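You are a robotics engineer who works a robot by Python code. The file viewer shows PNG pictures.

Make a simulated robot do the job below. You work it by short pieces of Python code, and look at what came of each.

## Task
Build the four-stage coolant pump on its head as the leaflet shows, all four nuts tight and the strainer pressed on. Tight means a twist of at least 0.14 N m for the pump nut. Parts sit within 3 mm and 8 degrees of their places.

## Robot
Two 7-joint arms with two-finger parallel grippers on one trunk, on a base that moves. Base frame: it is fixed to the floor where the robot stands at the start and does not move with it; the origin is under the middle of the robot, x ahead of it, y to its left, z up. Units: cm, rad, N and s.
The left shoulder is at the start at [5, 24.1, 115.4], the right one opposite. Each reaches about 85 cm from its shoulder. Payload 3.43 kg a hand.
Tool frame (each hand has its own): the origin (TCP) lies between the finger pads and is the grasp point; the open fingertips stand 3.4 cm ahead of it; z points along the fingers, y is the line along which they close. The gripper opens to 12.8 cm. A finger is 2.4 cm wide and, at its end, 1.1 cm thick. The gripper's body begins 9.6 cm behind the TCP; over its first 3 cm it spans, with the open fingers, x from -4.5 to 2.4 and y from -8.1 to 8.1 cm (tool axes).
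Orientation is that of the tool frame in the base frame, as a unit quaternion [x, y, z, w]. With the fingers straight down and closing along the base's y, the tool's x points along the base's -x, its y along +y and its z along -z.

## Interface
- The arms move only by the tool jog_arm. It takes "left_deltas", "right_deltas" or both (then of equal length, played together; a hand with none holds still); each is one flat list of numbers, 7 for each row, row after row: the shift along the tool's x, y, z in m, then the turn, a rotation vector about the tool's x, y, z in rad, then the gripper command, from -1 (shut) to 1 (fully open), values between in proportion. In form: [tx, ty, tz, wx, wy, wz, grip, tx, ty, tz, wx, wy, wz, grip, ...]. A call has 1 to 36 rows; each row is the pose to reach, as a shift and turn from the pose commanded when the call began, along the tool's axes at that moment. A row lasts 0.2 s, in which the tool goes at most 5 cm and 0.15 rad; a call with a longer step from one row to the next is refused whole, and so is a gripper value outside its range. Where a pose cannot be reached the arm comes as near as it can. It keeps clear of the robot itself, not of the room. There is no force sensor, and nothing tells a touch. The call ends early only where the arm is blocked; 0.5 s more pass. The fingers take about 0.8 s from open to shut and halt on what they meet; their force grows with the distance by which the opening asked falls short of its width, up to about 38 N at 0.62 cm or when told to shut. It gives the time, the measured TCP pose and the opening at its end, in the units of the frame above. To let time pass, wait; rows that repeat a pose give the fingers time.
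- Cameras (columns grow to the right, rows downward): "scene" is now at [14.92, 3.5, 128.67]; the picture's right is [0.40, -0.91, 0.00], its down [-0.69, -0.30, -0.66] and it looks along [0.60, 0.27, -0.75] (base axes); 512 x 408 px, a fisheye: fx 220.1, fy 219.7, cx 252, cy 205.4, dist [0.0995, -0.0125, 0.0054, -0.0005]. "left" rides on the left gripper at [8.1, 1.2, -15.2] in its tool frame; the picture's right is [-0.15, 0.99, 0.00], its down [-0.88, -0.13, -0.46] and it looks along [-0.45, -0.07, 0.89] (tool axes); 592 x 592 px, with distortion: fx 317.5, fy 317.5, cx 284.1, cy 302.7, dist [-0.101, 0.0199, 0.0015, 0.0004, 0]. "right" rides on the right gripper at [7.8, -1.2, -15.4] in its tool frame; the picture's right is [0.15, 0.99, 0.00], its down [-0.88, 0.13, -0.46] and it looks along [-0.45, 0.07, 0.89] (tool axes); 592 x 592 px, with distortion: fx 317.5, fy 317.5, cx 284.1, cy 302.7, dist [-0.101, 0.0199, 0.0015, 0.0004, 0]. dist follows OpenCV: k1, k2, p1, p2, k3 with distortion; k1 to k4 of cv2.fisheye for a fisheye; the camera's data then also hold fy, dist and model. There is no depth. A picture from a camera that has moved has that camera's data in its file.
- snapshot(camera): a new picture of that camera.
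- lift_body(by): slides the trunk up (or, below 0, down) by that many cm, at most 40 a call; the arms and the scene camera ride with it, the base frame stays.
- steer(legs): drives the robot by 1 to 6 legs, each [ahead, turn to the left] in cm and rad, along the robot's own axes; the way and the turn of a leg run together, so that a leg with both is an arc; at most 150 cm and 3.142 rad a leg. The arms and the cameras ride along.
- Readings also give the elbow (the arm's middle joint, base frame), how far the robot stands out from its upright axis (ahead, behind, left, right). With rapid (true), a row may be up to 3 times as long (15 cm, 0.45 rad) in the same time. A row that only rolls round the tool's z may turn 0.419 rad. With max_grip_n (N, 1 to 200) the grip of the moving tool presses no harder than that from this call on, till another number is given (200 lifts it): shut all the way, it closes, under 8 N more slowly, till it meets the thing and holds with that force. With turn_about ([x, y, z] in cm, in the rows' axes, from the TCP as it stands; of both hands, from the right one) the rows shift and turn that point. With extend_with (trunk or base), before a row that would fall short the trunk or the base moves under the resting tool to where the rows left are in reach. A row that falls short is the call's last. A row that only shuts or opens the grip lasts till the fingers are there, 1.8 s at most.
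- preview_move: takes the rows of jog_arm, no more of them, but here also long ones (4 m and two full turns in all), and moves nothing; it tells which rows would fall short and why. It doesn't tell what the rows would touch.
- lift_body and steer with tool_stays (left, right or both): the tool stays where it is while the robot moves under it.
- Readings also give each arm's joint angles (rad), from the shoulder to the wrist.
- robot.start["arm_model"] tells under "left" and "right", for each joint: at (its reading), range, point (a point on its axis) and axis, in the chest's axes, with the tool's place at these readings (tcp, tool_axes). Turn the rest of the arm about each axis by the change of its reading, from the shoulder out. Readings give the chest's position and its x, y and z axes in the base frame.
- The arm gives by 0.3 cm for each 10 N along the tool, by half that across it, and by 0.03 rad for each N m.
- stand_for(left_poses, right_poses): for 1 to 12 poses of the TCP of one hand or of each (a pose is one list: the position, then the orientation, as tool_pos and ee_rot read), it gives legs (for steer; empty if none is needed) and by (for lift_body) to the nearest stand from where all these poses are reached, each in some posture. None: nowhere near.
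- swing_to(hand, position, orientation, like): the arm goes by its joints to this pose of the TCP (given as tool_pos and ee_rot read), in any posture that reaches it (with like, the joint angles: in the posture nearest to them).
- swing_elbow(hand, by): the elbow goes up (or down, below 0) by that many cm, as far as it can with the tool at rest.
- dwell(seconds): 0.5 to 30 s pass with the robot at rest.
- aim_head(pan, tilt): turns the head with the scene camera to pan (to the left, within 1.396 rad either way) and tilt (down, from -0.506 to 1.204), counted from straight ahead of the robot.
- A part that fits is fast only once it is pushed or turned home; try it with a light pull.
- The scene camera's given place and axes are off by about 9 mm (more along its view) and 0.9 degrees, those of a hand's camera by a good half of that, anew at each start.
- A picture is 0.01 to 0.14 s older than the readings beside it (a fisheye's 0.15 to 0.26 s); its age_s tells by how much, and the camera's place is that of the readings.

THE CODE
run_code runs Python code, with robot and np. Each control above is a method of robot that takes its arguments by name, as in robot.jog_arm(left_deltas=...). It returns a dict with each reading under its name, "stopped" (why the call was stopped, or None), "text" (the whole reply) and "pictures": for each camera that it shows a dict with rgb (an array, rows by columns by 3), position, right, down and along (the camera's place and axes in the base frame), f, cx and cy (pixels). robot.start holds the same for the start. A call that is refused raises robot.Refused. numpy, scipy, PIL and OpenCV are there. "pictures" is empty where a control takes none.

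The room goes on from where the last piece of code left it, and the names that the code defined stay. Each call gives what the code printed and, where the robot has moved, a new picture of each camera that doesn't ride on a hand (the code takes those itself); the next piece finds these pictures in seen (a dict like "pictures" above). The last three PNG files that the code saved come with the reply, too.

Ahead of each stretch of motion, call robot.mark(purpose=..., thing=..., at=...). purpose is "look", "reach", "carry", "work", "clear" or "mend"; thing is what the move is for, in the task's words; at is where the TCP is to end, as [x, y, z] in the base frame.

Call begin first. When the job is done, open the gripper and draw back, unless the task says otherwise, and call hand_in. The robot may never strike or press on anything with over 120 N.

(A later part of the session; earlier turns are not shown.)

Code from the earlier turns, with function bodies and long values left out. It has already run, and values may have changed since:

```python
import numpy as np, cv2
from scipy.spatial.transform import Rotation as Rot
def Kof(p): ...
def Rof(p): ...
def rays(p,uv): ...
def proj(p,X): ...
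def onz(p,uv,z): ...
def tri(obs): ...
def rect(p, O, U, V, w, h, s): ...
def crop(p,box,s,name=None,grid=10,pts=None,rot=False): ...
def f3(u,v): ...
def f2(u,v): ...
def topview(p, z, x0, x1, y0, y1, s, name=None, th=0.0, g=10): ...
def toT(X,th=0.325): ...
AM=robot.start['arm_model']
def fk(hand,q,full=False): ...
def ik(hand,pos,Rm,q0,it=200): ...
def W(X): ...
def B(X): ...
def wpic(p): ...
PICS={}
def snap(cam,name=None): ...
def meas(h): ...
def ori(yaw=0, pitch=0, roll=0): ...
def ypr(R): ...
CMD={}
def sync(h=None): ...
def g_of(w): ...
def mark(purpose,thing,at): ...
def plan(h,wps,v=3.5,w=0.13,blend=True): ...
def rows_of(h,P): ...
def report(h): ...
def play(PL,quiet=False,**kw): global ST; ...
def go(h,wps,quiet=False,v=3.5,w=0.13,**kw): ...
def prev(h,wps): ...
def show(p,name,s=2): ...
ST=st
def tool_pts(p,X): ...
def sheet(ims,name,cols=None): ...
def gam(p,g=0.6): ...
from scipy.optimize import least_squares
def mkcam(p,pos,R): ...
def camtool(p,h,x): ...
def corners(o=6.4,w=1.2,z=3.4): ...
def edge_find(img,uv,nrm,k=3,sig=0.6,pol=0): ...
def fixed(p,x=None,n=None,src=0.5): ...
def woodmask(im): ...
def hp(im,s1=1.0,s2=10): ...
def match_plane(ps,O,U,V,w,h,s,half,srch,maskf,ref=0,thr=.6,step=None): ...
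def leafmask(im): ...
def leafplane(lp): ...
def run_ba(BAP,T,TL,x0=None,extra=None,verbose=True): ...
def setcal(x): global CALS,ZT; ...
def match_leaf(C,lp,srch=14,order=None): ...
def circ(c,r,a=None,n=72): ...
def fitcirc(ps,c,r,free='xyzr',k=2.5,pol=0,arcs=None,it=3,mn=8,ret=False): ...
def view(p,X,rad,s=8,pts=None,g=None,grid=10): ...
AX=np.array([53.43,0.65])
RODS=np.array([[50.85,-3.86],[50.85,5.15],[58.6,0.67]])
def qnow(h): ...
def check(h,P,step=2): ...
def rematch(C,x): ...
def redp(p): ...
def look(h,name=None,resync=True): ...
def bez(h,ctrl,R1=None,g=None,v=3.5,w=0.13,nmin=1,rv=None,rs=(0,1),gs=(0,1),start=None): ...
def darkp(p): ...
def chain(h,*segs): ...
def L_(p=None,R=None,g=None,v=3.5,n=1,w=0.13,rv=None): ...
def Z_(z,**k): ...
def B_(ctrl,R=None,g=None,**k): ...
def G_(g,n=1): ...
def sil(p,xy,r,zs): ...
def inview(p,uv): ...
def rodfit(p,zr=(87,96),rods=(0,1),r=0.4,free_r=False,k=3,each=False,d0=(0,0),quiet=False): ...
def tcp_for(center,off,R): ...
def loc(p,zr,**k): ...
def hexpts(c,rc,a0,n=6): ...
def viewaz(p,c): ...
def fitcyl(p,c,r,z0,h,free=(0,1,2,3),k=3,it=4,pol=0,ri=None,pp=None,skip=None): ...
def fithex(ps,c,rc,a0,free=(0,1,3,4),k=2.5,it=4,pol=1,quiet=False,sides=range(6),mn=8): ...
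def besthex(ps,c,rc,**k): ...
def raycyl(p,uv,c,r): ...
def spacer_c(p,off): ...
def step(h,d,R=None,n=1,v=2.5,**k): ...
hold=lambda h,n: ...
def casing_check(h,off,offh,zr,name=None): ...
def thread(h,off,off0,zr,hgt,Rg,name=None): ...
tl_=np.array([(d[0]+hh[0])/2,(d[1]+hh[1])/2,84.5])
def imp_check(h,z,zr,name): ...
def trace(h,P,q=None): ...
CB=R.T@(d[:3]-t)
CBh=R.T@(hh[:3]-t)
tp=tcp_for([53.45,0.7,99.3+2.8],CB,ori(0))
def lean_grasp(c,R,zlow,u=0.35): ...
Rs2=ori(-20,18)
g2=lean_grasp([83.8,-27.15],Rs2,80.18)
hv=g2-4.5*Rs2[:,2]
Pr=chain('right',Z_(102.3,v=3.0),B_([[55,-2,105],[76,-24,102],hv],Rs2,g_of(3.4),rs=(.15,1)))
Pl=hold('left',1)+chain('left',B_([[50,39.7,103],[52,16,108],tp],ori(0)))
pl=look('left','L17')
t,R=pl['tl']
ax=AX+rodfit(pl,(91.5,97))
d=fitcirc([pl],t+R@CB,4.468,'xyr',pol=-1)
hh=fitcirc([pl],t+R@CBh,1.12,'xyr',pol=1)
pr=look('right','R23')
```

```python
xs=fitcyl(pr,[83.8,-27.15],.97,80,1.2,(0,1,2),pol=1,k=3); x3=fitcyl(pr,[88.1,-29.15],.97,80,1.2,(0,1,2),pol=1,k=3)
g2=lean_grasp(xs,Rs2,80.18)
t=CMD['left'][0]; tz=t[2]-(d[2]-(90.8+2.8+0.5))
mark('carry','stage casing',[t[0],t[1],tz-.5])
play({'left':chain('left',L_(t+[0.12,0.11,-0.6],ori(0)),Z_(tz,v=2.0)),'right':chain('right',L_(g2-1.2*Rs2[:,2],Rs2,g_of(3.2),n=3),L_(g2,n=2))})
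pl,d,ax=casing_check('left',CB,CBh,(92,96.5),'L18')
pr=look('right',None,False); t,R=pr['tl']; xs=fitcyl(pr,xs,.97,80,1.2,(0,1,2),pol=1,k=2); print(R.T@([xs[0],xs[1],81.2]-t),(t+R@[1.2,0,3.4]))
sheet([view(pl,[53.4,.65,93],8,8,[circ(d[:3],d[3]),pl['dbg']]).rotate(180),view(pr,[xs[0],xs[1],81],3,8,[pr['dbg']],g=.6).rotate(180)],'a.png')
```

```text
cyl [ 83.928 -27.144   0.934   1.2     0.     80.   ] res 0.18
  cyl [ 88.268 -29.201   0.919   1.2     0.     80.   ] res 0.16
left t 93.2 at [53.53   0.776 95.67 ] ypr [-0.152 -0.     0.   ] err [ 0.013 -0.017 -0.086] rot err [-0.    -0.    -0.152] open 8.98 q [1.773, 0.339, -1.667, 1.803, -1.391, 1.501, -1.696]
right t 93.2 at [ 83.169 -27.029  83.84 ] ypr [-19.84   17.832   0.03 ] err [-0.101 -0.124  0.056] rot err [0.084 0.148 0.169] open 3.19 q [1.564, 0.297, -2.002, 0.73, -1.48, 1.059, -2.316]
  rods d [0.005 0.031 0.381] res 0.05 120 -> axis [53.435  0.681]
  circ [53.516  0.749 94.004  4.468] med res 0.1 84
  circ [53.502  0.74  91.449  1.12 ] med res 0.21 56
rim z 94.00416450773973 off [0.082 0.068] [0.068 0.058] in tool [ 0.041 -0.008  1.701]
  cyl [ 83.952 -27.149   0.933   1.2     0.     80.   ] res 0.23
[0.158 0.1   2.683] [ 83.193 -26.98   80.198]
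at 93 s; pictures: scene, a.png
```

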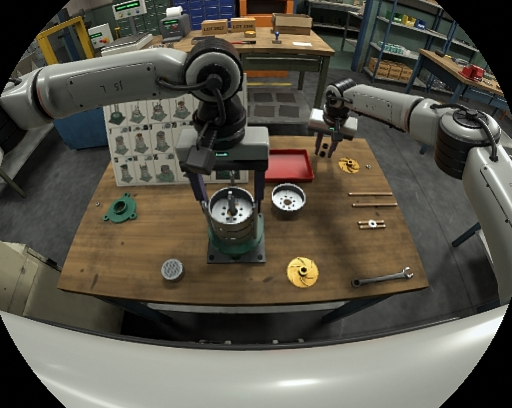

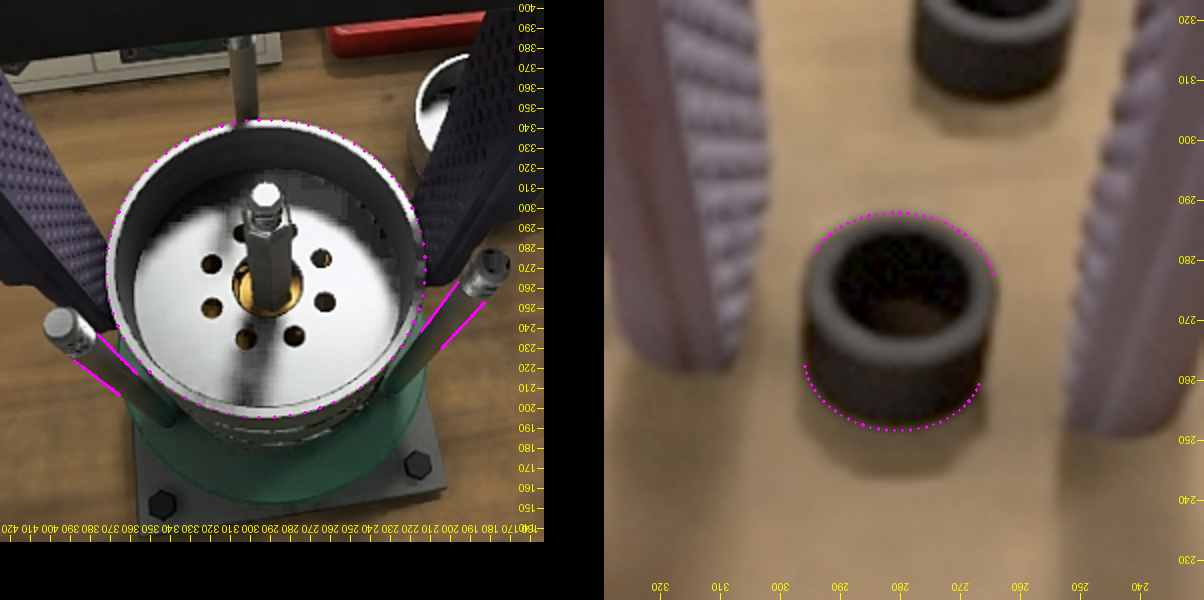

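```python
play({'left':chain('left',L_(CMD['left'][0]+[-0.06,-0.05,-0.12])),'right':chain('right',G_(g_of(1.0)))},max_grip_n=15)
pl,d,ax=casing_check('left',CB,CBh,(92,96.5))
o=d[:2]-ax
if np.hypot(*o)<0.09:
    step('left',[-o[0]*.5,-o[1]*.5,93.6-d[2]-0.12],n=2)
    pl,d,ax=casing_check('left',CB,CBh,(92,96.5))
    if np.hypot(*(d[:2]-ax))<0.11:
        mark('clear','stage casing',[53.5,0.7,102.3])
        play({'left':chain('left',G_(g_of(10.2)))})
        pl,d,ax=casing_check('left',CB,CBh,(92,96.5),'L19')
view(pl,[53.4,.65,93],7,10,[circ(d[:3],d[3])]).rotate(180).save('a.png')
```

```text
left t 94.4 at [53.454  0.833 95.54 ] ypr [-0.152 -0.113  0.019] err [-0.047  0.126 -0.045] rot err [ 0.02  -0.033  0.141] open 8.98 q [1.772, 0.339, -1.667, 1.806, -1.393, 1.499, -1.695]
right t 94.4 at [ 83.153 -27.013  83.75 ] ypr [-19.842  18.303   0.034] err [-0.116 -0.108 -0.034] rot err [-0.072 -0.296  0.169] open 1.91 q [1.569, 0.307, -2.005, 0.75, -1.489, 1.051, -2.302]
  rods d [-0.003 -0.007  0.383] res 0.07 120 -> axis [53.427  0.643]
  circ [53.404  0.715 93.848  4.468] med res 0.12 85
  circ [53.393  0.701 91.293  1.12 ] med res 0.19 56
rim z 93.84798453730707 off [-0.023  0.072] [-0.034  0.058] in tool [ 0.041 -0.009  1.701]
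left t 95.3 at [53.337  0.831 95.23 ] ypr [-0.152  0.019  0.113] err [-0.124  0.142  0.049] rot err [ 0.151 -0.186  0.158] open 8.98 q [1.766, 0.335, -1.672, 1.806, -1.4, 1.496, -1.689]
  rods d [-0.046  0.096  0.386] res 0.09 120 -> axis [53.384  0.746]
  circ [53.302  0.743 93.575  4.468] med res 0.1 84
  circ [53.302  0.729 91.016  1.12 ] med res 0.22 55
rim z 93.57468246336104 off [-0.082 -0.004] [-0.082 -0.018] in tool [ 0.041 -0.007  1.697]
left t 96.0 at [53.344  0.819 95.24 ] ypr [-0.266  0.037  0.226] err [-0.003  0.072 -0.031] rot err [ 0.139 -0.149 -0.013] open 10.17 q [1.766, 0.333, -1.672, 1.805, -1.4, 1.496, -1.691]
  rods d [-0.053  0.098  0.382] res 0.06 120 -> axis [53.377  0.748]
  circ [53.301  0.732 93.571  4.468] med res 0.11 88
  circ [53.297  0.724 91.03   1.12 ] med res 0.19 56
rim z 93.57098517722046 off [-0.076 -0.016] [-0.08  -0.023] in tool [ 0.045 -0.001  1.714]
at 96 s; pictures: scene, a.png
```

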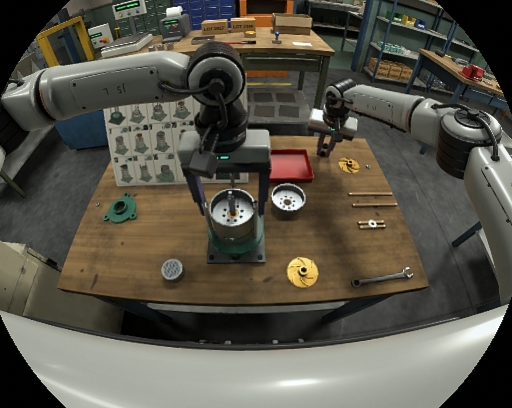

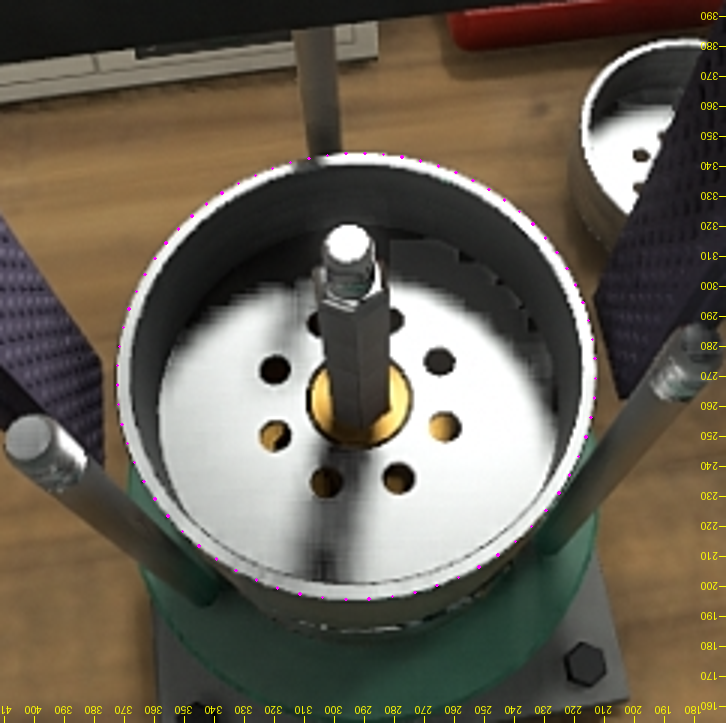

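```python
q=fixed(PICS['L13']); n0=onz(q,[(591-80/2,591-752/2)],80.65)[0]; print(n0)
nL=besthex([q],n0,.75,pol=-1)
pr=look('right'); t,R=pr['tl']
xs=fitcyl(pr,[83.93,-27.1],.94,80,1.15,(0,1),pol=1,k=2); SR=R.T@([xs[0],xs[1],81.2]-t); SR[1]=0; print(SR,ypr(R))
Rp=Rot.from_euler('z',-ypr(R)[0],degrees=True).as_matrix()@R
tp=tcp_for([53.55,0.7,98.15+1.2],SR,Rp); print(tp)
yl=nL[4]; yl=yl+60 if yl<5 else yl
Pl=chain('left',Z_(102.3,v=3.6),B_([[53.5,3,105],[60,38,104],[nL[0],nL[1],88]],ori(yl),g_of(3.0),gs=(.1,.6),rs=(.2,1)))
Pr=chain('right',B_([t+[-2,0.5,14],[58,-8,110],tp+[0,0,1.4]],Rp),L_(tp,n=2))
check('left',Pl); check('right',Pr)
for a,b in zip(Pr+[Pr[-1]]*2,Pl+[Pl[-1]]*2): print(a[0].round(0),b[0].round(0),end=' | ')
mark('carry','spacer',tp)
play({'right':Pr,'left':Pl})
pr=look('right','R24'); t,R=pr['tl']; ax=AX+rodfit(pr,(91.5,97)); c=spacer_c(pr,SR); print('spacer',c,'off',c[:2]-ax,(t+R@SR)[:2]-ax)
view(pr,c-[0,0,1],6,12,[circ(c,.7,n=24),circ(c-[0,0,1.2],.97,n=24),circ([*ax,97.7],.3,n=24),pr['dbg']],g=.6).rotate(180).save('a.png')
pl=look('left','L20'); show(pl,'l.png',2)
```

```text
[64.368 44.391 80.65 ]
  hex [64.44  44.458 80.65   0.729  0.285] res 0.1
  cyl [ 83.808 -27.227   0.94    1.15    0.     80.   ] res 0.17
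[0.151 0.    2.708] [-19.93   18.247   0.093]
[ 52.845   0.696 101.969]
left rows 19 worst 0.0 q [ 1.629  1.083 -1.779  1.289 -1.5    1.428 -1.892]
right rows 19 worst 0.0 q [ 2.15   0.131 -1.797  1.884 -1.377  1.313 -1.442]
[ 83. -27.  86.] [53.  1. 99.] | [ 82. -26.  89.] [ 53.   1. 102.] | [ 80. -25.  91.] [ 54.   3. 103.] | [ 79. -24.  93.] [ 54.   6. 103.] | [ 77. -23.  95.] [ 55.   8. 103.] | [ 75. -21.  97.] [ 55.  11. 103.] | [ 73. -20.  99.] [ 56.  14. 103.] | [ 71. -18. 100.] [ 56.  17. 103.] | [ 68. -16. 102.] [ 57.  20. 102.] | [ 66. -14. 103.] [ 58.  23. 102.] | [ 64. -11. 104.] [ 59.  27. 101.] | [ 62.  -9. 105.] [ 59.  30. 100.] | [ 59.  -7. 105.] [60. 33. 99.] | [ 57.  -5. 105.] [61. 35. 97.] | [ 56.  -3. 105.] [62. 38. 96.] | [ 54.  -1. 104.] [62. 40. 94.] | [ 53.   1. 103.] [63. 42. 92.] | [ 53.   1. 103.] [64. 43. 90.] | [ 53.   1. 102.] [64. 44. 88.] | [ 53.   1. 102.] [64. 44. 88.] | [ 53.   1. 102.] [64. 44. 88.] | right t 100.4 at [ 52.918   0.658 102.13 ] ypr [-0.171 17.738  0.106] err [ 0.073 -0.038  0.161] rot err [ 0.013  0.508 -0.167] open 1.91 q [2.159, 0.124, -1.819, 1.874, -1.36, 1.292, -1.452]
left t 100.4 at [64.519 44.494 88.05 ] ypr [60.22  -0.104  0.234] err [0.079 0.036 0.05 ] rot err [ 0.026  0.255 -0.066] open 4.34 q [1.609, 1.077, -1.765, 1.274, -1.504, 1.424, -1.901]
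  rods d [0.216 0.012 0.4  ] res 0.69 124 -> axis [53.646  0.662]
spacer [53.703  0.626 99.502] off [ 0.057 -0.036] [0.042 0.025]
at 101 s; pictures: scene, a.png, l.png
```

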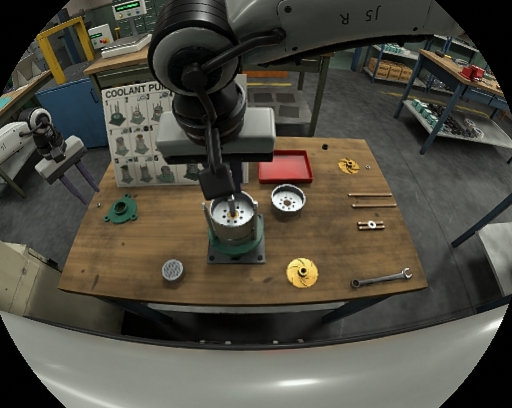

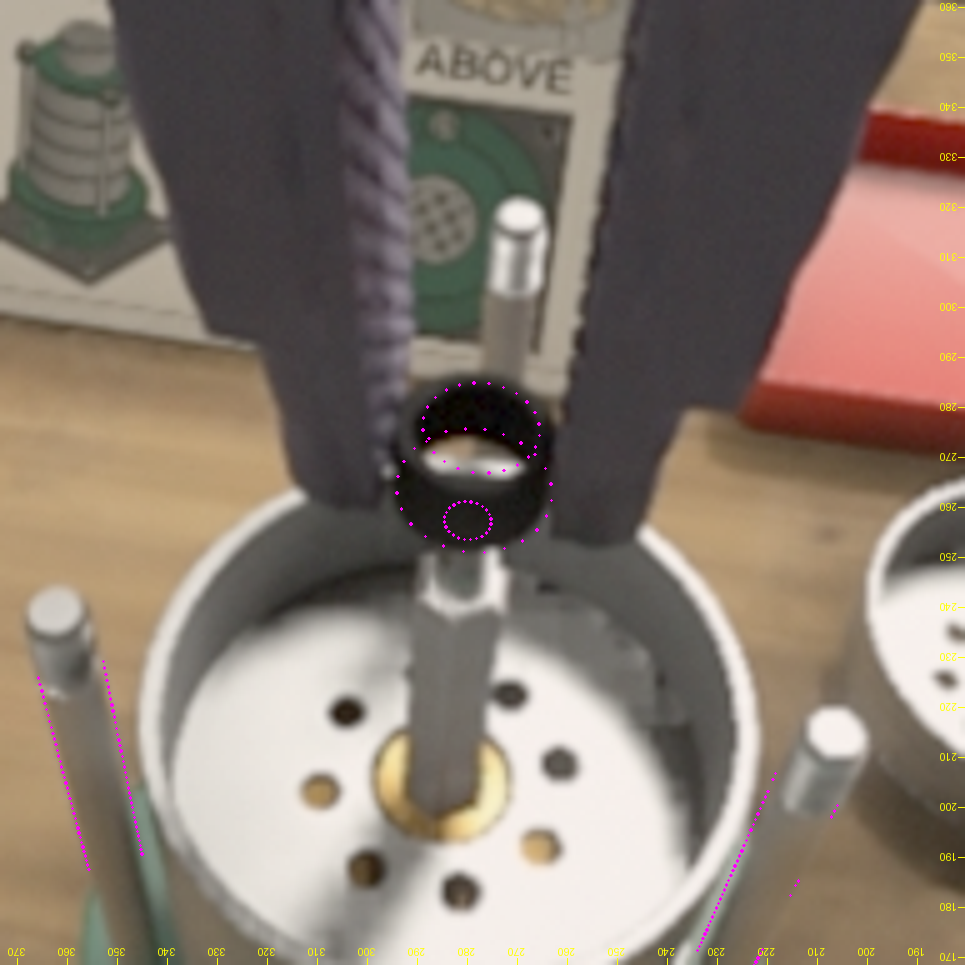

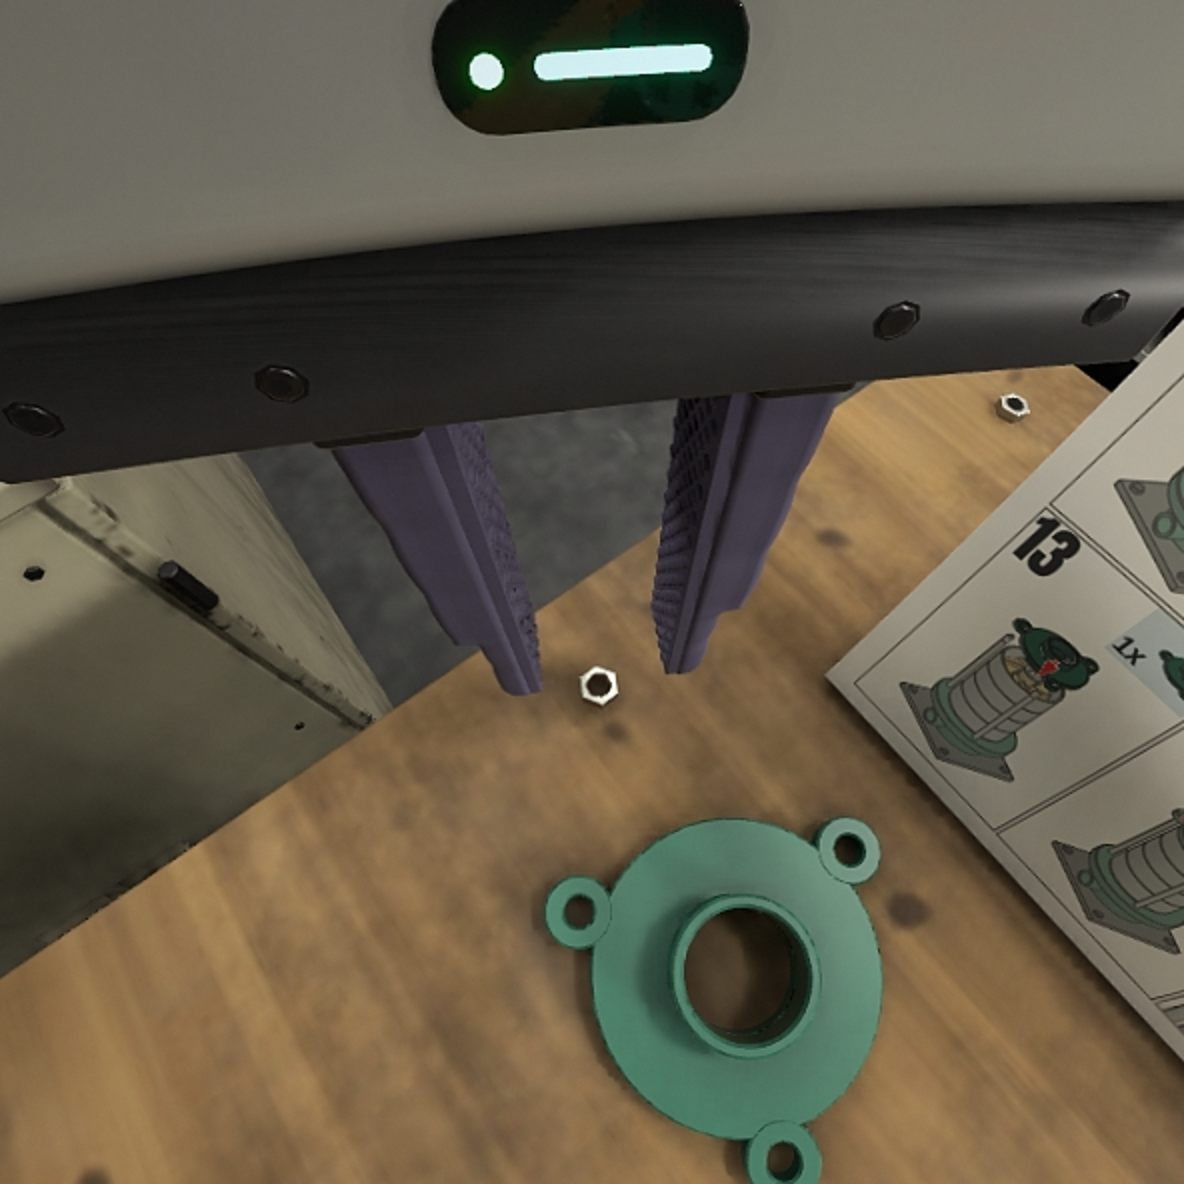

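```python
print('nut4',onz(pl,[(591-1014/2,591-405/2)],80.65))
ps=[loc(fixed(PICS[n]),zr) for n,zr in (('L9',(88.5,97)),('L10',(88.5,97)),('L11',(88.5,96)),('R20',(91.5,97)),('R7',(86,96)),('L18',(92,96.5)),('R13',(88.5,97)))]
for i in range(3):
    sel=ps if i<2 else ps[:4]
    fitcirc(sel,[*RODS[i],98.35],.33,'xyzr',k=1.5,arcs=[[(a-80,a+80)] for a in [viewaz(p,RODS[i]) for p in sel]])
sel=[ps[1],ps[2],ps[4],ps[5],ps[6]]
fitcirc(sel,[*AX,97.7],.3,'xyzr',k=1.5,pol=-1)
sheet([view(ps[0],[*RODS[i],98],1.2,6,[circ([*RODS[i],98.35],.33,n=24),circ([*RODS[i],98.25],.4,n=24)],grid=0) for i in range(3)]+[view(pr,[*RODS[i],98],1.2,6,[circ([*(RODS[i]+[.12,.03]),98.35],.33,n=24)],grid=0) for i in range(3)],'a.png',3)
```

```text
nut4 [[88.411 43.067 80.65 ]]
  circ [50.874 -3.877 98.196  0.308] med res 0.11 375
  circ [50.908  5.198 98.174  0.292] med res 0.17 378
  circ [58.519  0.646 98.475  0.307] med res 0.21 216
  circ [53.464  0.644 97.619  0.306] med res 0.19 440
at 101 s; pictures: a.png
```

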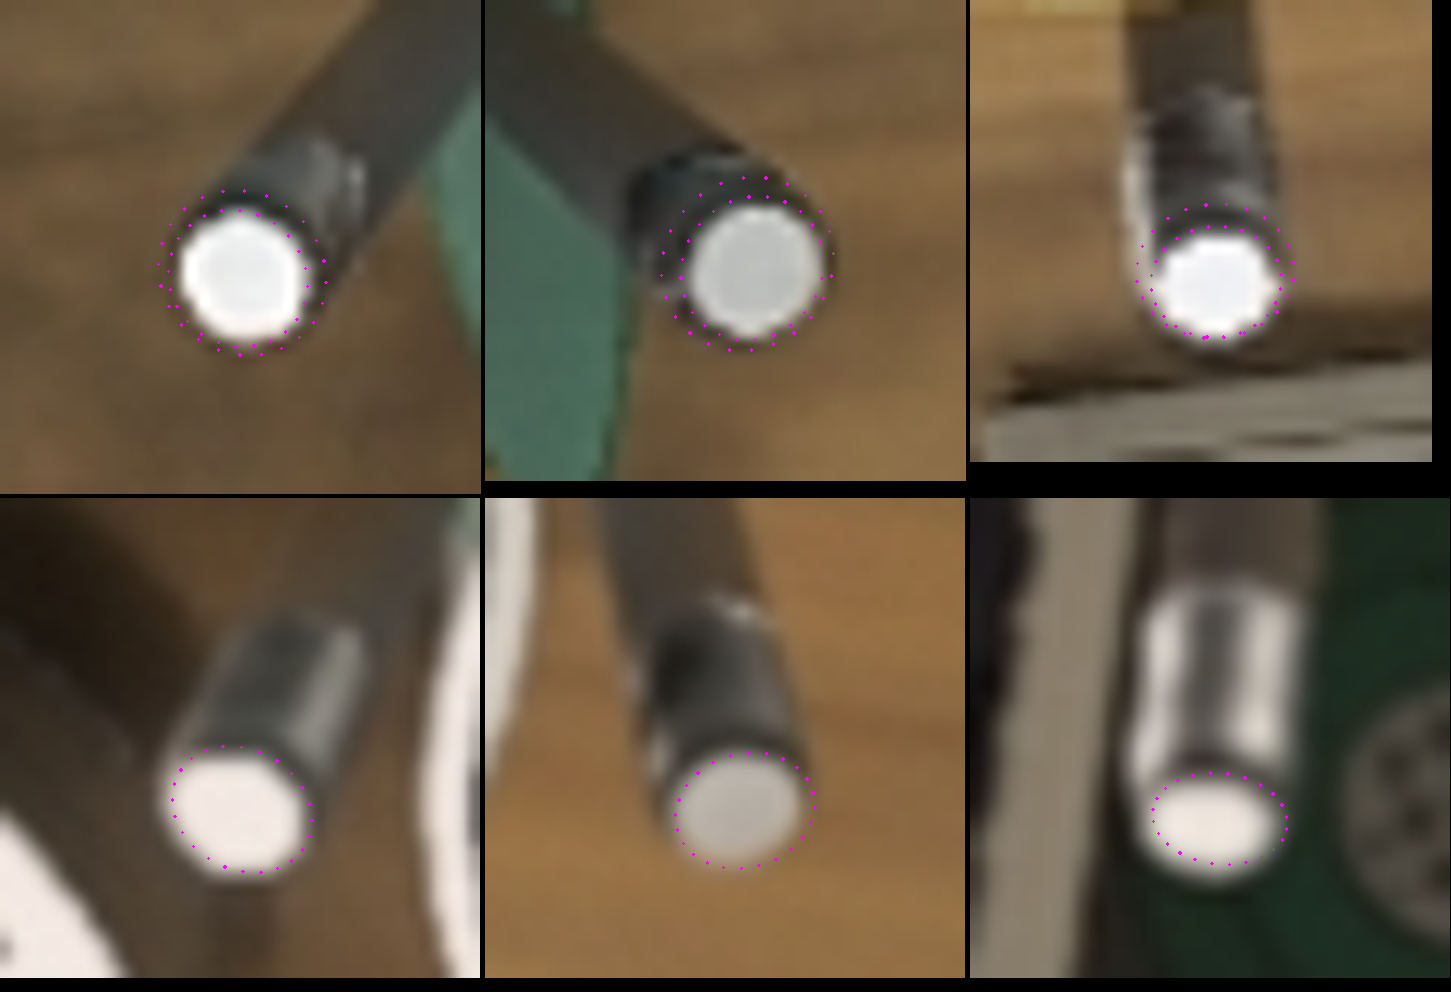

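```python
ps=[loc(fixed(PICS[n]),zr) for n,zr in (('L9',(88.5,97)),('L10',(88.5,97)),('L11',(88.5,96)),('R20',(91.5,97)),('R21',(91.5,96.5)))]
TIP=[]
for i in range(3): TIP.append(fitcirc(ps,[*RODS[i],98.35],.31,'xyr',k=1.5,pol=-1))
TIP=np.array(TIP)
def tipfit(p,tips=(0,1,2),rim=None,d0=(0,0,0),wz=0.07,k=3,quiet=False,shaft=False):
    x=np.array(d0,float); a=np.arange(0,360,12.); ar=np.arange(0,360,8.)
    cs=[(TIP[i,:3],.31,a) for i in tips]+([(np.array([*AX,97.68]),.31,a)] if shaft else [])+([(np.array(rim),4.468,ar)] if rim is not None else [])
    def pts(x,da=0,dr=0): return np.vstack([circ(c+x,r+dr,aa+da) for c,r,aa in cs])
    for it in range(4):
        uv=proj(p,pts(x)); t=proj(p,pts(x,.5))-uv; t/=np.linalg.norm(t,axis=1,keepdims=True); n=np.c_[-t[:,1],t[:,0]]
        n*=np.sign(((proj(p,pts(x,0,.02))-uv)*n).sum(1))[:,None]
        e,m=edge_find(p['rgb'],uv,n,k,pol=-1); ok=(m>12)&inview(p,uv)
        s=least_squares(lambda y:np.r_[((proj(p,pts(y))-e)*n).sum(1)[ok],y[2]/wz*.6],x,loss='cauchy',f_scale=.4); x=s.x; k=max(1.3,k*.65)
    if not quiet: print('  tips d',x,'res',round(float(np.median(abs(s.fun))),2),ok.sum(),'-> axis',AX+x[:2])
    p['dbg']=pts(x)[ok]; return x
for n in ('L9','L10','R20','R21','R13','L14'):
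    q=fixed(PICS[n]); rodfit(q,(91.5,96.5)); tipfit(q)
RIM3=np.array([*(AX+[-.076,-.016]),93.58])
print(); dd=tipfit(pr); dd=tipfit(pr,rim=RIM3); t,R=pr['tl']; print(t+R@SR-dd-[*AX,0])
c=t+R@SR
print(fitcyl(pr,c,.94,c[2]-1.2,1.15,(0,1),pol=1,k=2))
```

```text
circ [50.84  -3.837 98.35   0.304] med res 0.12 450
  circ [50.837  5.139 98.35   0.293] med res 0.27 450
  circ [58.617  0.65  98.35   0.309] med res 0.21 450
  rods d [-0.024  0.022  0.38 ] res 0.07 136 -> axis [53.406  0.672]
  tips d [-0.011  0.035  0.005] res 0.15 90 -> axis [53.419  0.685]
  rods d [0.104 0.016 0.378] res 0.07 136 -> axis [53.534  0.666]
  tips d [ 0.109  0.01  -0.039] res 0.19 90 -> axis [53.539  0.66 ]
  rods d [0.175 0.108 0.372] res 0.1 134 -> axis [53.605  0.758]
  tips d [ 0.175  0.093 -0.067] res 0.09 90 -> axis [53.605  0.743]
  rods d [0.145 0.036 0.372] res 0.08 136 -> axis [53.575  0.686]
  tips d [0.136 0.035 0.016] res 0.14 90 -> axis [53.566  0.685]
  rods d [0.122 0.104 0.361] res 0.12 132 -> axis [53.552  0.754]
  tips d [0.119 0.091 0.015] res 0.14 90 -> axis [53.549  0.741]
  rods d [0.031 0.027 0.369] res 0.21 136 -> axis [53.461  0.677]
  tips d [ 0.059  0.013 -0.062] res 0.14 90 -> axis [53.489  0.663]

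  tips d [ 0.122 -0.011  0.045] res 0.17 90 -> axis [53.552  0.639]
  tips d [ 0.121 -0.011  0.051] res 0.15 127 -> axis [53.551  0.639]
[ 0.137  0.048 99.451]
  cyl [53.674  0.689  0.94   1.15   0.    98.302] res 0.22
[53.674  0.689  0.94   1.15   0.    98.302]
at 101 s; pictures: none, as the robot has not moved
```

```python
def thread(h,off,off0,rim,hgt,Rg,name=None,deep=1.7,zb=96.8,tips=(0,1,2)):
    t,R=CMD[h]; top=(t+R@off)[2]
    step(h,[-off0[0]*.85,-off0[1]*.85,zb+hgt-top],Rg,n=2,quiet=True)
    for k in range(3):
        p=look(h); t,R=p['tl']; dd=tipfit(p,tips,rim=rim,d0=(.08,.03,0)); ax=AX+dd[:2]; o=(t+R@off)[:2]-ax; print('above hex: off',o,'z',(t+R@off)[2]-hgt-dd[2])
        if np.hypot(*o)<0.11: break
        step(h,[-o[0]*.75,-o[1]*.75,-0.03],quiet=True)
    else: raise RuntimeError('not aligned')
    c=CMD[h][0]+[-o[0]*.7,-o[1]*.7,0]
    play({h:chain(h,L_(c-[0,0,.25]),L_(c-[0,0,deep],n=3))})
    p=look(h,name,False); t,R=p['tl']; ax=AX+tipfit(p,tips,rim=rim,d0=(.08,.03,0))[:2]; c=t+R@off; print('on hex: off',c[:2]-ax,'top z',c[2])
    return p,c,ax
pr,c,ax=thread('right',SR,[0.13,0.045],RIM3,1.2,Rp,'R25',deep=1.4)
view(pr,c,3,10,[circ(c,.7,n=24),circ(c-[0,0,1.2],.97,n=24),circ([*ax,97.7],.3,n=24)],g=.6).rotate(180).save('a.png')
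```

```text
tips d [ 0.131  0.016 -0.031] res 0.13 125 -> axis [53.561  0.666]
above hex: off [0.081 0.045] z 96.84431311240787
right t 102.9 at [52.908  0.873 99.15 ] ypr [-0.137 18.314  0.006] err [ 0.029  0.195 -0.082] rot err [-0.062 -0.036 -0.057] open 1.91 q [2.122, 0.105, -1.862, 1.909, -1.433, 1.246, -1.393]
  tips d [ 0.189  0.182 -0.053] res 0.19 121 -> axis [53.619  0.832]
on hex: off [0.028 0.021] top z 96.56438022196626
at 103 s; pictures: scene, a.png
```

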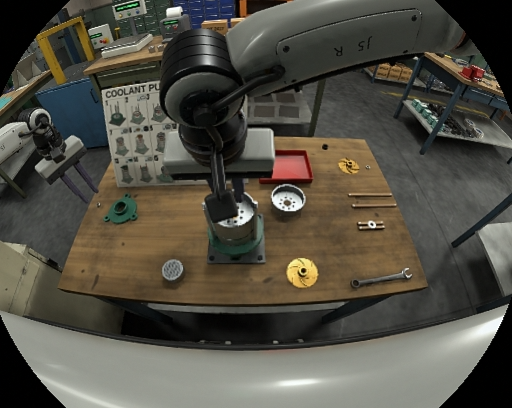

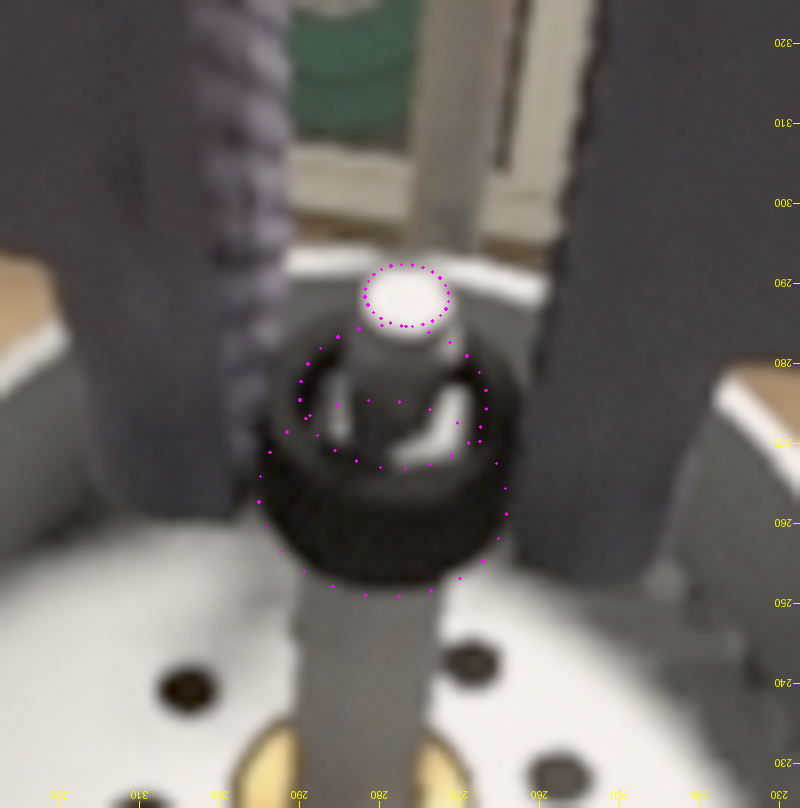

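```python
t=CMD['right'][0]; dz=92.12-c[2]+(pr['tl'][0][2]-t[2])
play({'right':chain('right',Z_(t[2]+dz+.7,v=1.9),Z_(t[2]+dz,n=2))})
mark('clear','spacer',[52.9,0.7,102.5])
play({'right':chain('right',G_(g_of(2.9)))})
pr=look('right','R26',False); dd=tipfit(pr,(0,1),rim=RIM3,d0=(.12,.05,0)); ax=AX+dd[:2]
view(pr,[*ax,91.5],3,10,[circ([*ax,92.0+dd[2]],.72,n=24),circ([*ax,92.0+dd[2]],.95,n=24),circ([*(ax+[-.076,-.016]),91.0+dd[2]],1.1,n=24)],g=.6).rotate(180).save('a.png')
```

```text
right t 104.2 at [52.812  0.747 94.74 ] ypr [-0.028 18.702  0.16 ] err [-0.067  0.069  0.001] rot err [ 0.085 -0.423  0.1  ] open 1.91 q [2.053, 0.07, -1.937, 1.932, -1.546, 1.183, -1.312]
right t 104.9 at [52.808  0.738 94.74 ] ypr [-0.028 18.702  0.16 ] err [-0.071  0.06   0.001] rot err [ 0.085 -0.423  0.1  ] open 2.88 q [2.053, 0.07, -1.937, 1.932, -1.546, 1.183, -1.312]
  tips d [ 0.146  0.027 -0.075] res 0.15 68 -> axis [53.576  0.677]
at 105 s; pictures: scene, a.png
```

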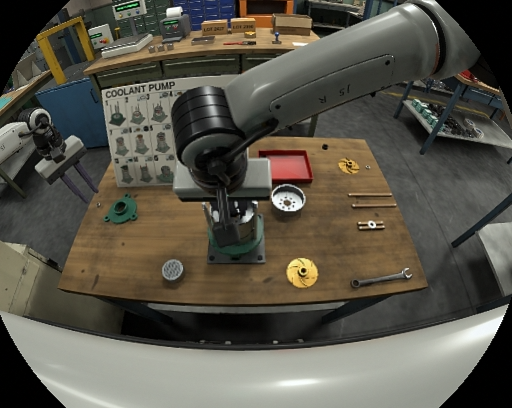

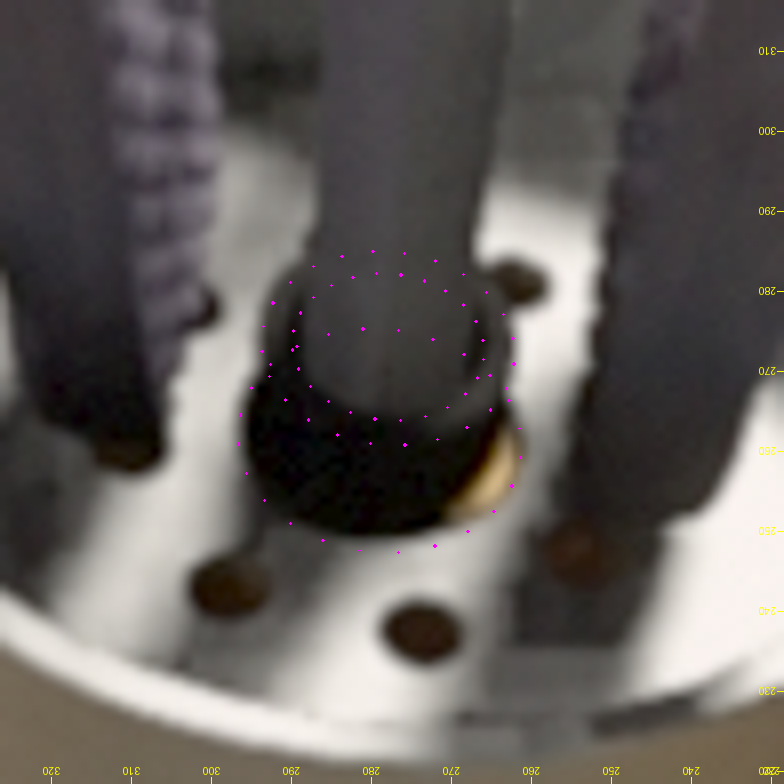

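```python
mark('reach','impeller',[44.28,-14.5,84.4])
Pr=chain('right',Z_(102.4,v=2.8),B_([[51.5,-1.5,105],[44.3,-15,107],[44.28,-14.5,88.5]],ori(-6),g_of(3.6),rs=(0,.8)))
print(np.array([a[0] for a in Pr]).round(1).tolist()); check('right',Pr)
play({'right':Pr})
def take_impeller(h,c0,pit=0,ylim=(-45,15),zt=81.02):
    p=look(h); hx=besthex([p],[c0[0],c0[1],81.6],.71); y=hx[4]
    while y>ylim[1]: y-=60
    while y<ylim[0]: y+=60
    R=ori(y,pit); g=lean_grasp(hx,R,zt,0.3 if pit else 0)
    play({h:chain(h,L_(g-1.2*R[:,2],R,g_of(3.4),n=2),L_(g,n=2))})
    p=look(h,None,False); t,R=p['tl']; h2=besthex([p],hx[:3],.71); o=R.T@(h2[:3]-t); print(o,'tip z',(t+R@[0,0,3.4])[2])
    assert abs(o[1])<.3 and abs(o[0])<.6
    play({h:chain(h,G_(g_of(1.0)))},max_grip_n=15)
    p=look(h); t,R=p['tl']; h2=besthex([p],hx[:3],.71); o=R.T@(h2[:3]-t); print(o)
    dy=(h2[4]-ypr(R)[0]+30)%60-30
    Rp=Rot.from_euler('z',-ypr(R)[0]-dy,degrees=True).as_matrix()@R
    return o,Rp,p
IO,Rp,pr=take_impeller('right',[44.28,-14.5]); print(ypr(Rp))
```

```text
[[52.9, 0.7, 97.3], [52.9, 0.7, 99.8], [52.9, 0.7, 102.4], [51.8, -1.2, 103.5], [50.6, -3.4, 104.0], [49.2, -5.8, 103.9], [47.8, -8.4, 103.1], [46.5, -10.8, 101.4], [45.5, -12.6, 99.0], [44.8, -13.7, 96.2], [44.5, -14.3, 93.5], [44.3, -14.5, 90.9], [44.3, -14.5, 88.5]]
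right rows 13 worst 0.0 q [ 1.927  0.594 -2.07   2.306 -1.54   1.16  -1.405]
right t 108.0 at [ 44.258 -14.536  88.29 ] ypr [-6.05   0.354  0.075] err [-0.022 -0.036 -0.21 ] rot err [ 0.038 -0.36  -0.05 ] open 3.83 q [1.943, 0.583, -2.072, 2.311, -1.534, 1.155, -1.393]
  hex [ 44.327 -14.54   81.6     0.69   -5.918] res 0.05
right t 109.2 at [ 44.305 -14.52   84.56 ] ypr [-5.936 -0.127 -0.101] err [-0.021  0.02   0.14 ] rot err [-0.087  0.136 -0.018] open 3.42 q [1.848, 0.557, -2.131, 2.279, -1.653, 1.11, -1.363]
  hex [ 44.367 -14.444  81.6     0.698  -6.144] res 0.05
[-0.015  0.04   2.909] tip z 81.10913051108116
right t 110.6 at [ 44.283 -14.523  84.56 ] ypr [-5.936 -0.127 -0.101] err [-0.043  0.017  0.14 ] rot err [-0.087  0.136 -0.018] open 2.14 q [1.848, 0.557, -2.131, 2.279, -1.653, 1.11, -1.361]
  hex [ 44.369 -14.501  81.6     0.697  -6.051] res 0.04
[-0.044 -0.009  2.909]
[ 0.101 -0.078 -0.049]
at 111 s; pictures: scene
```

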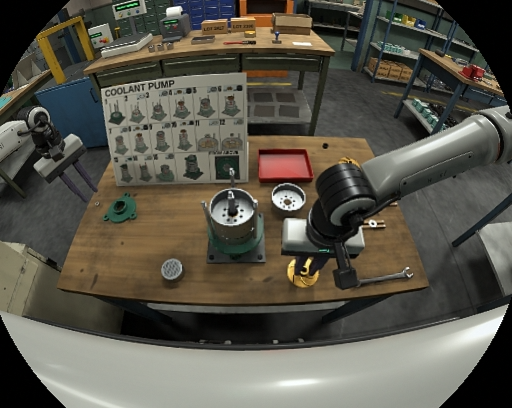

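```python
tp=tcp_for([53.56,0.68,98.2+1.6],IO,Rp)
Pr=chain('right',B_([[44.3,-14.5,104],[46,-12,109],[tp[0],tp[1],104.4]],Rp),L_(tp,n=2))
print(np.array([a[0] for a in Pr]).round(1).tolist())
for a in Pr: 
    c=a[0]+a[1]@IO; assert c[2]-1.6>99.0 or min(np.linalg.norm(RODS-c[:2],axis=1))>4.6,c
mark('carry','impeller',tp)
play({'right':Pr})
pr=look('right','R27'); t,R=pr['tl']; dd=tipfit(pr,d0=(.1,.03,0)); ax=AX+dd[:2]
h2=besthex([pr],t+R@IO,.70); o=h2[:2]-ax; print('off',o,R.T@(h2[:3]-t))
assert np.hypot(*o)<.35 and abs(h2[4])<1.5
pr,c,ax=thread('right',IO,o,None,1.6,Rp,'R28')
view(pr,c,4,10,[hexpts(c,.72,0),circ([*ax,97.7],.3,n=24)]).rotate(180).save('a.png')
```

```text
[[44.3, -14.5, 87.0], [44.4, -14.4, 89.6], [44.5, -14.3, 92.4], [44.6, -14.0, 95.4], [44.9, -13.6, 98.6], [45.5, -12.6, 101.7], [46.5, -10.9, 104.3], [48.0, -8.5, 105.7], [49.6, -5.9, 106.0], [51.0, -3.6, 105.7], [52.3, -1.4, 105.1], [53.5, 0.7, 104.4], [53.5, 0.7, 103.6], [53.5, 0.7, 102.7]]
right t 113.9 at [ 53.428   0.695 102.72 ] ypr [-0.02  -0.075  0.245] err [-0.092  0.004  0.011] rot err [ 0.294 -0.003 -0.122] open 2.14 q [2.072, 0.127, -1.791, 1.602, -1.073, 1.419, -1.761]
  tips d [ 0.082  0.045 -0.017] res 0.14 90 -> axis [53.512  0.695]
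  hex [53.519  0.673 99.842  0.704  0.285] res 0.05
off [ 0.007 -0.022] [-0.042 -0.009  2.909]
  tips d [ 0.055  0.006 -0.102] res 0.12 90 -> axis [53.485  0.656]
above hex: off [-0.096 -0.028] z 96.842234900234
right t 115.7 at [53.419  0.793 99.61 ] ypr [ 0.544 -0.039 -0.226] err [0.009 0.122 0.061] rot err [0.06  0.072 0.141] open 2.14 q [2.023, 0.117, -1.826, 1.627, -1.126, 1.372, -1.744]
  tips d [ 0.06   0.091 -0.005] res 0.16 90 -> axis [53.49   0.741]
on hex: off [ 0.007 -0.024] top z 96.6851147033687
at 116 s; pictures: scene, a.png
```

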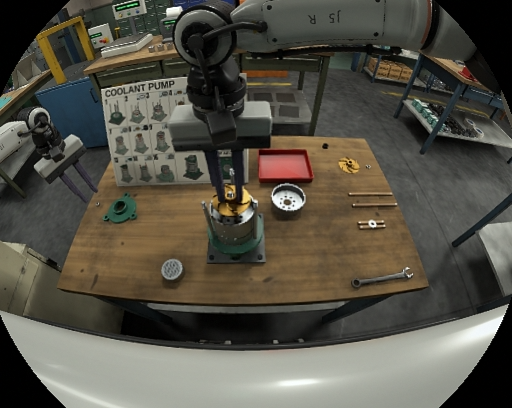

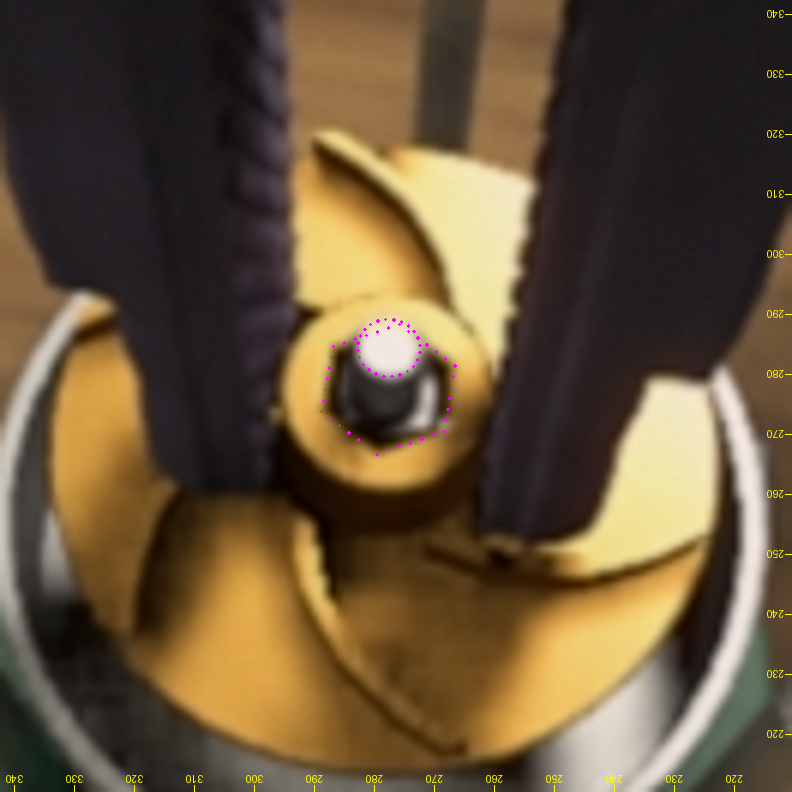

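```python
play({'right':chain('right',Z_(97.2,v=1.3),Z_(96.48,n=2))})
mark('clear','impeller',[53.5,0.7,102.3])
play({'right':chain('right',G_(g_of(3.2)))})
def imp_check(h,z,name):
    p=look(h,name,False); dd=tipfit(p,d0=(.1,.03,0)); ax=AX+dd[:2]
    hub=fitcirc([p],[*ax,z],1.05,'zr',arcs=[[(-70,-45),(45,70),(110,250)]],k=2)
    dk=fitcirc([p],[*ax,z-1.35],3.55,'zr',arcs=[[(150,210),(-50,-20),(20,50)]],k=2)
    rim=fitcirc([p],[*ax,z],4.468,'xyz',pol=-1,k=2); print('casing off',rim[:2]-ax,'dz',dd[2])
    view(p,[*ax,z],6,10,[circ(hub[:3],hub[3]),circ(dk[:3],dk[3])]).rotate(180).save('a.png'); return p
pr=imp_check('right',93.6,'R29')
```

```text
right t 116.8 at [53.408  0.606 96.5  ] ypr [ 0.431 -0.49  -0.149] err [-0.002 -0.064  0.02 ] rot err [0.134 0.524 0.027] open 2.14 q [1.97, 0.11, -1.862, 1.641, -1.171, 1.323, -1.728]
right t 117.6 at [53.408  0.606 96.5  ] ypr [ 0.431 -0.49  -0.149] err [-0.002 -0.064  0.02 ] rot err [0.134 0.524 0.027] open 3.22 q [1.97, 0.11, -1.862, 1.641, -1.171, 1.323, -1.728]
  tips d [ 0.128  0.021 -0.05 ] res 0.12 73 -> axis [53.558  0.671]
  circ [53.558  0.671 93.547  1.063] med res 0.12 40
  circ [53.558  0.671 92.167  3.58 ] med res 0.16 28
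  circ [53.476  0.662 93.549  4.468] med res 0.12 62
casing off [-0.082 -0.009] dz -0.049757131189947
at 118 s; pictures: scene, a.png
```

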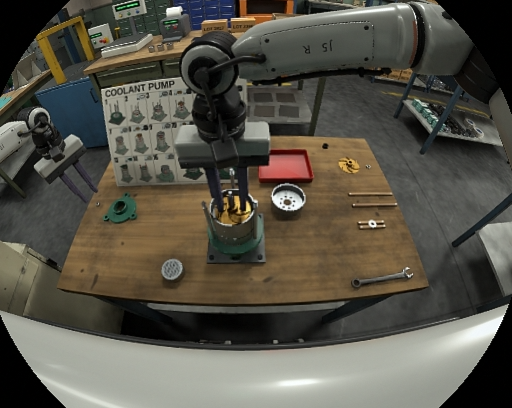

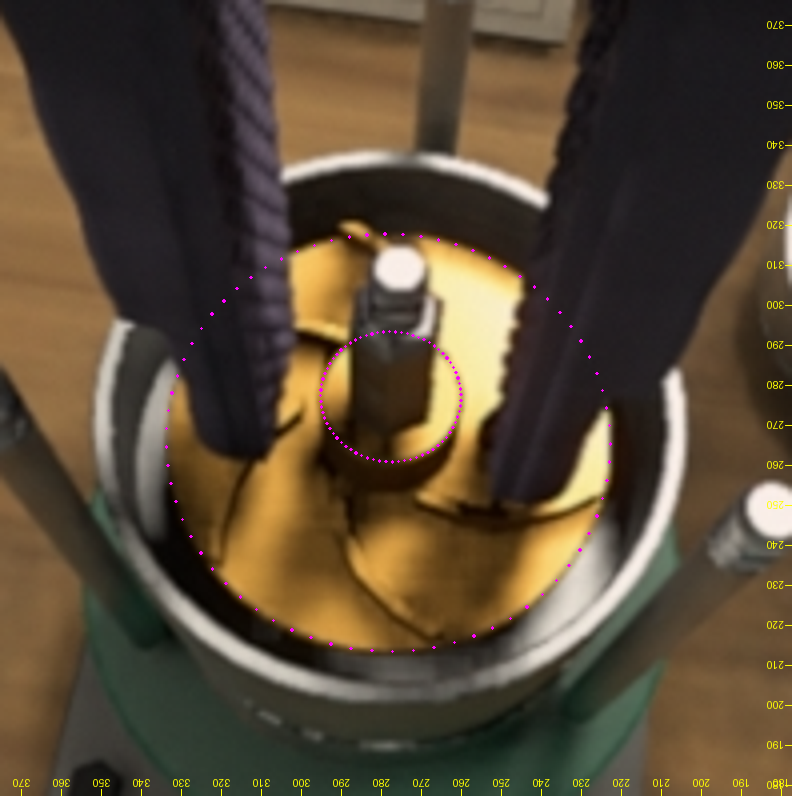

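```python
mark('reach','stage casing',[64.05,-12.9,84.5])
Rc=ori(-10)
Pr=chain('right',Z_(102.3,v=3),B_([[55.5,-2,105],[64,-13.5,105],[64.05,-12.9,89]],Rc,g_of(10.6),gs=(0,.7)))
print(np.array([a[0] for a in Pr]).round(1).tolist())
# finger tips against the rod tips
def finger_clear(P,things,m=0.5):
    worst=99
    for p,R,g in P:
        o=(g+1)*3.2
        for X,r in things:
            q=R.T@(np.array(X)-p)
            for lo,hi in (([-1.2,o,-9.6],[1.2,o+1.9,3.4]),([-1.2,-o-1.9,-9.6],[1.2,-o,3.4]),([-4.5,-8.3,-16],[2.4,8.3,-9.6]),([5,-3.5,-18],[10,3.5,-13])):
                worst=min(worst,np.linalg.norm(np.maximum(0,np.maximum(np.array(lo)-q,q-hi)))-r)
    return round(worst,2)
PUMP=[([*r,z],.4) for r in RODS for z in np.arange(86,98.1,1)]+[([*AX,97.3],.4)]+[(a,0) for z in (88,91,93.6) for a in circ([*AX,z],4.5,n=24)]
print('clear',finger_clear(Pr[2:],PUMP))
assert finger_clear(Pr[2:],PUMP)>.7
play({'right':Pr})
pr=look('right'); d=fitcirc([pr],[64.05,-12.9,82.8],4.48,'xyr',pol=-1); hh=fitcirc([pr],[d[0],d[1],80.3],1.1,'xyr',pol=1)
tr=np.array([d[0],d[1],84.5])
play({'right':chain('right',L_(tr+[0,0,1],Rc,g_of(10.3),n=2),L_(tr,n=1))})
play({'right':chain('right',G_(g_of(7.8)))},max_grip_n=15)
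pr=look('right'); t,R=pr['tl']
d=fitcirc([pr],[d[0],d[1],82.8],4.468,'xyr',pol=-1); hh=fitcirc([pr],[d[0],d[1],80.3],1.1,'xyr',pol=1)
CD=R.T@(d[:3]-t); CDh=R.T@(hh[:3]-t); print(CD,CDh)
tp=tcp_for([53.55,0.68,99.2+2.8],CD,ori(0))
Pr=chain('right',B_([[64,-12.9,104],[62,-11,108],tp],ori(0)))
for a in Pr: 
    c=a[0]+a[1]@CD; assert c[2]-2.8>98.9 or min(np.linalg.norm(RODS-c[:2],axis=1))>6.5,c
mark('carry','stage casing',tp)
play({'right':Pr})
pr=look('right','R30'); t,R=pr['tl']; dd=tipfit(pr,(0,1),d0=(.1,.03,0)); ax=AX+dd[:2]; rodfit(pr,(92,97))
d=fitcirc([pr],t+R@CD,4.468,'xyr',pol=-1); print('off',d[:2]-ax)
view(pr,[53.4,.65,99],8,10,[circ(d[:3],d[3]),pr['dbg']]).rotate(180).save('a.png')
```

```text
[[53.4, 0.7, 99.4], [53.4, 0.7, 102.3], [54.8, -1.2, 103.3], [56.5, -3.4, 103.6], [58.3, -5.8, 103.3], [60.2, -8.3, 102.1], [61.8, -10.4, 100.0], [63.0, -11.8, 97.2], [63.7, -12.6, 94.3], [64.0, -12.9, 91.6], [64.0, -12.9, 89.0]]
clear 1.84
right t 120.4 at [ 64.053 -12.817  88.92 ] ypr [-9.961 -0.352 -0.087] err [ 0.003  0.083 -0.08 ] rot err [-0.025  0.361  0.039] open 10.55 q [1.798, 0.384, -1.998, 1.489, -1.316, 1.26, -1.946]
  circ [ 64.074 -12.919  82.8     4.482] med res 0.09 90
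  circ [ 64.065 -12.922  80.3     1.104] med res 0.08 90
right t 121.5 at [ 64.081 -12.827  84.52 ] ypr [-9.618  0.105 -0.123] err [0.008 0.092 0.02 ] rot err [-0.14  -0.082  0.382] open 10.47 q [1.733, 0.365, -2.049, 1.475, -1.367, 1.173, -1.941]
right t 122.9 at [ 64.088 -12.777  84.54 ] ypr [-9.618  0.105 -0.123] err [0.014 0.143 0.04 ] rot err [-0.14  -0.082  0.382] open 8.98 q [1.733, 0.367, -2.049, 1.475, -1.367, 1.173, -1.941]
  circ [ 64.101 -12.899  82.8     4.473] med res 0.11 88
  circ [ 64.093 -12.906  80.3     1.107] med res 0.09 90
[-0.004 -0.011  1.76 ] [ 0.01  -0.016  4.26 ]
right t 125.8 at [ 53.614   0.652 103.78 ] ypr [-0.605 -0.358 -0.058] err [ 0.069 -0.039  0.02 ] rot err [-0.057  0.358 -0.605] open 8.98 q [2.08, 0.12, -1.782, 1.573, -1.054, 1.445, -1.772]
  tips d [ 0.179 -0.03   0.017] res 0.18 43 -> axis [53.609  0.62 ]
  rods d [ 0.182 -0.011  0.371] res 0.08 136 -> axis [53.612  0.639]
  circ [ 53.747   0.661 102.043   4.457] med res 0.09 88
off [0.139 0.041]
at 126 s; pictures: scene, a.png
```

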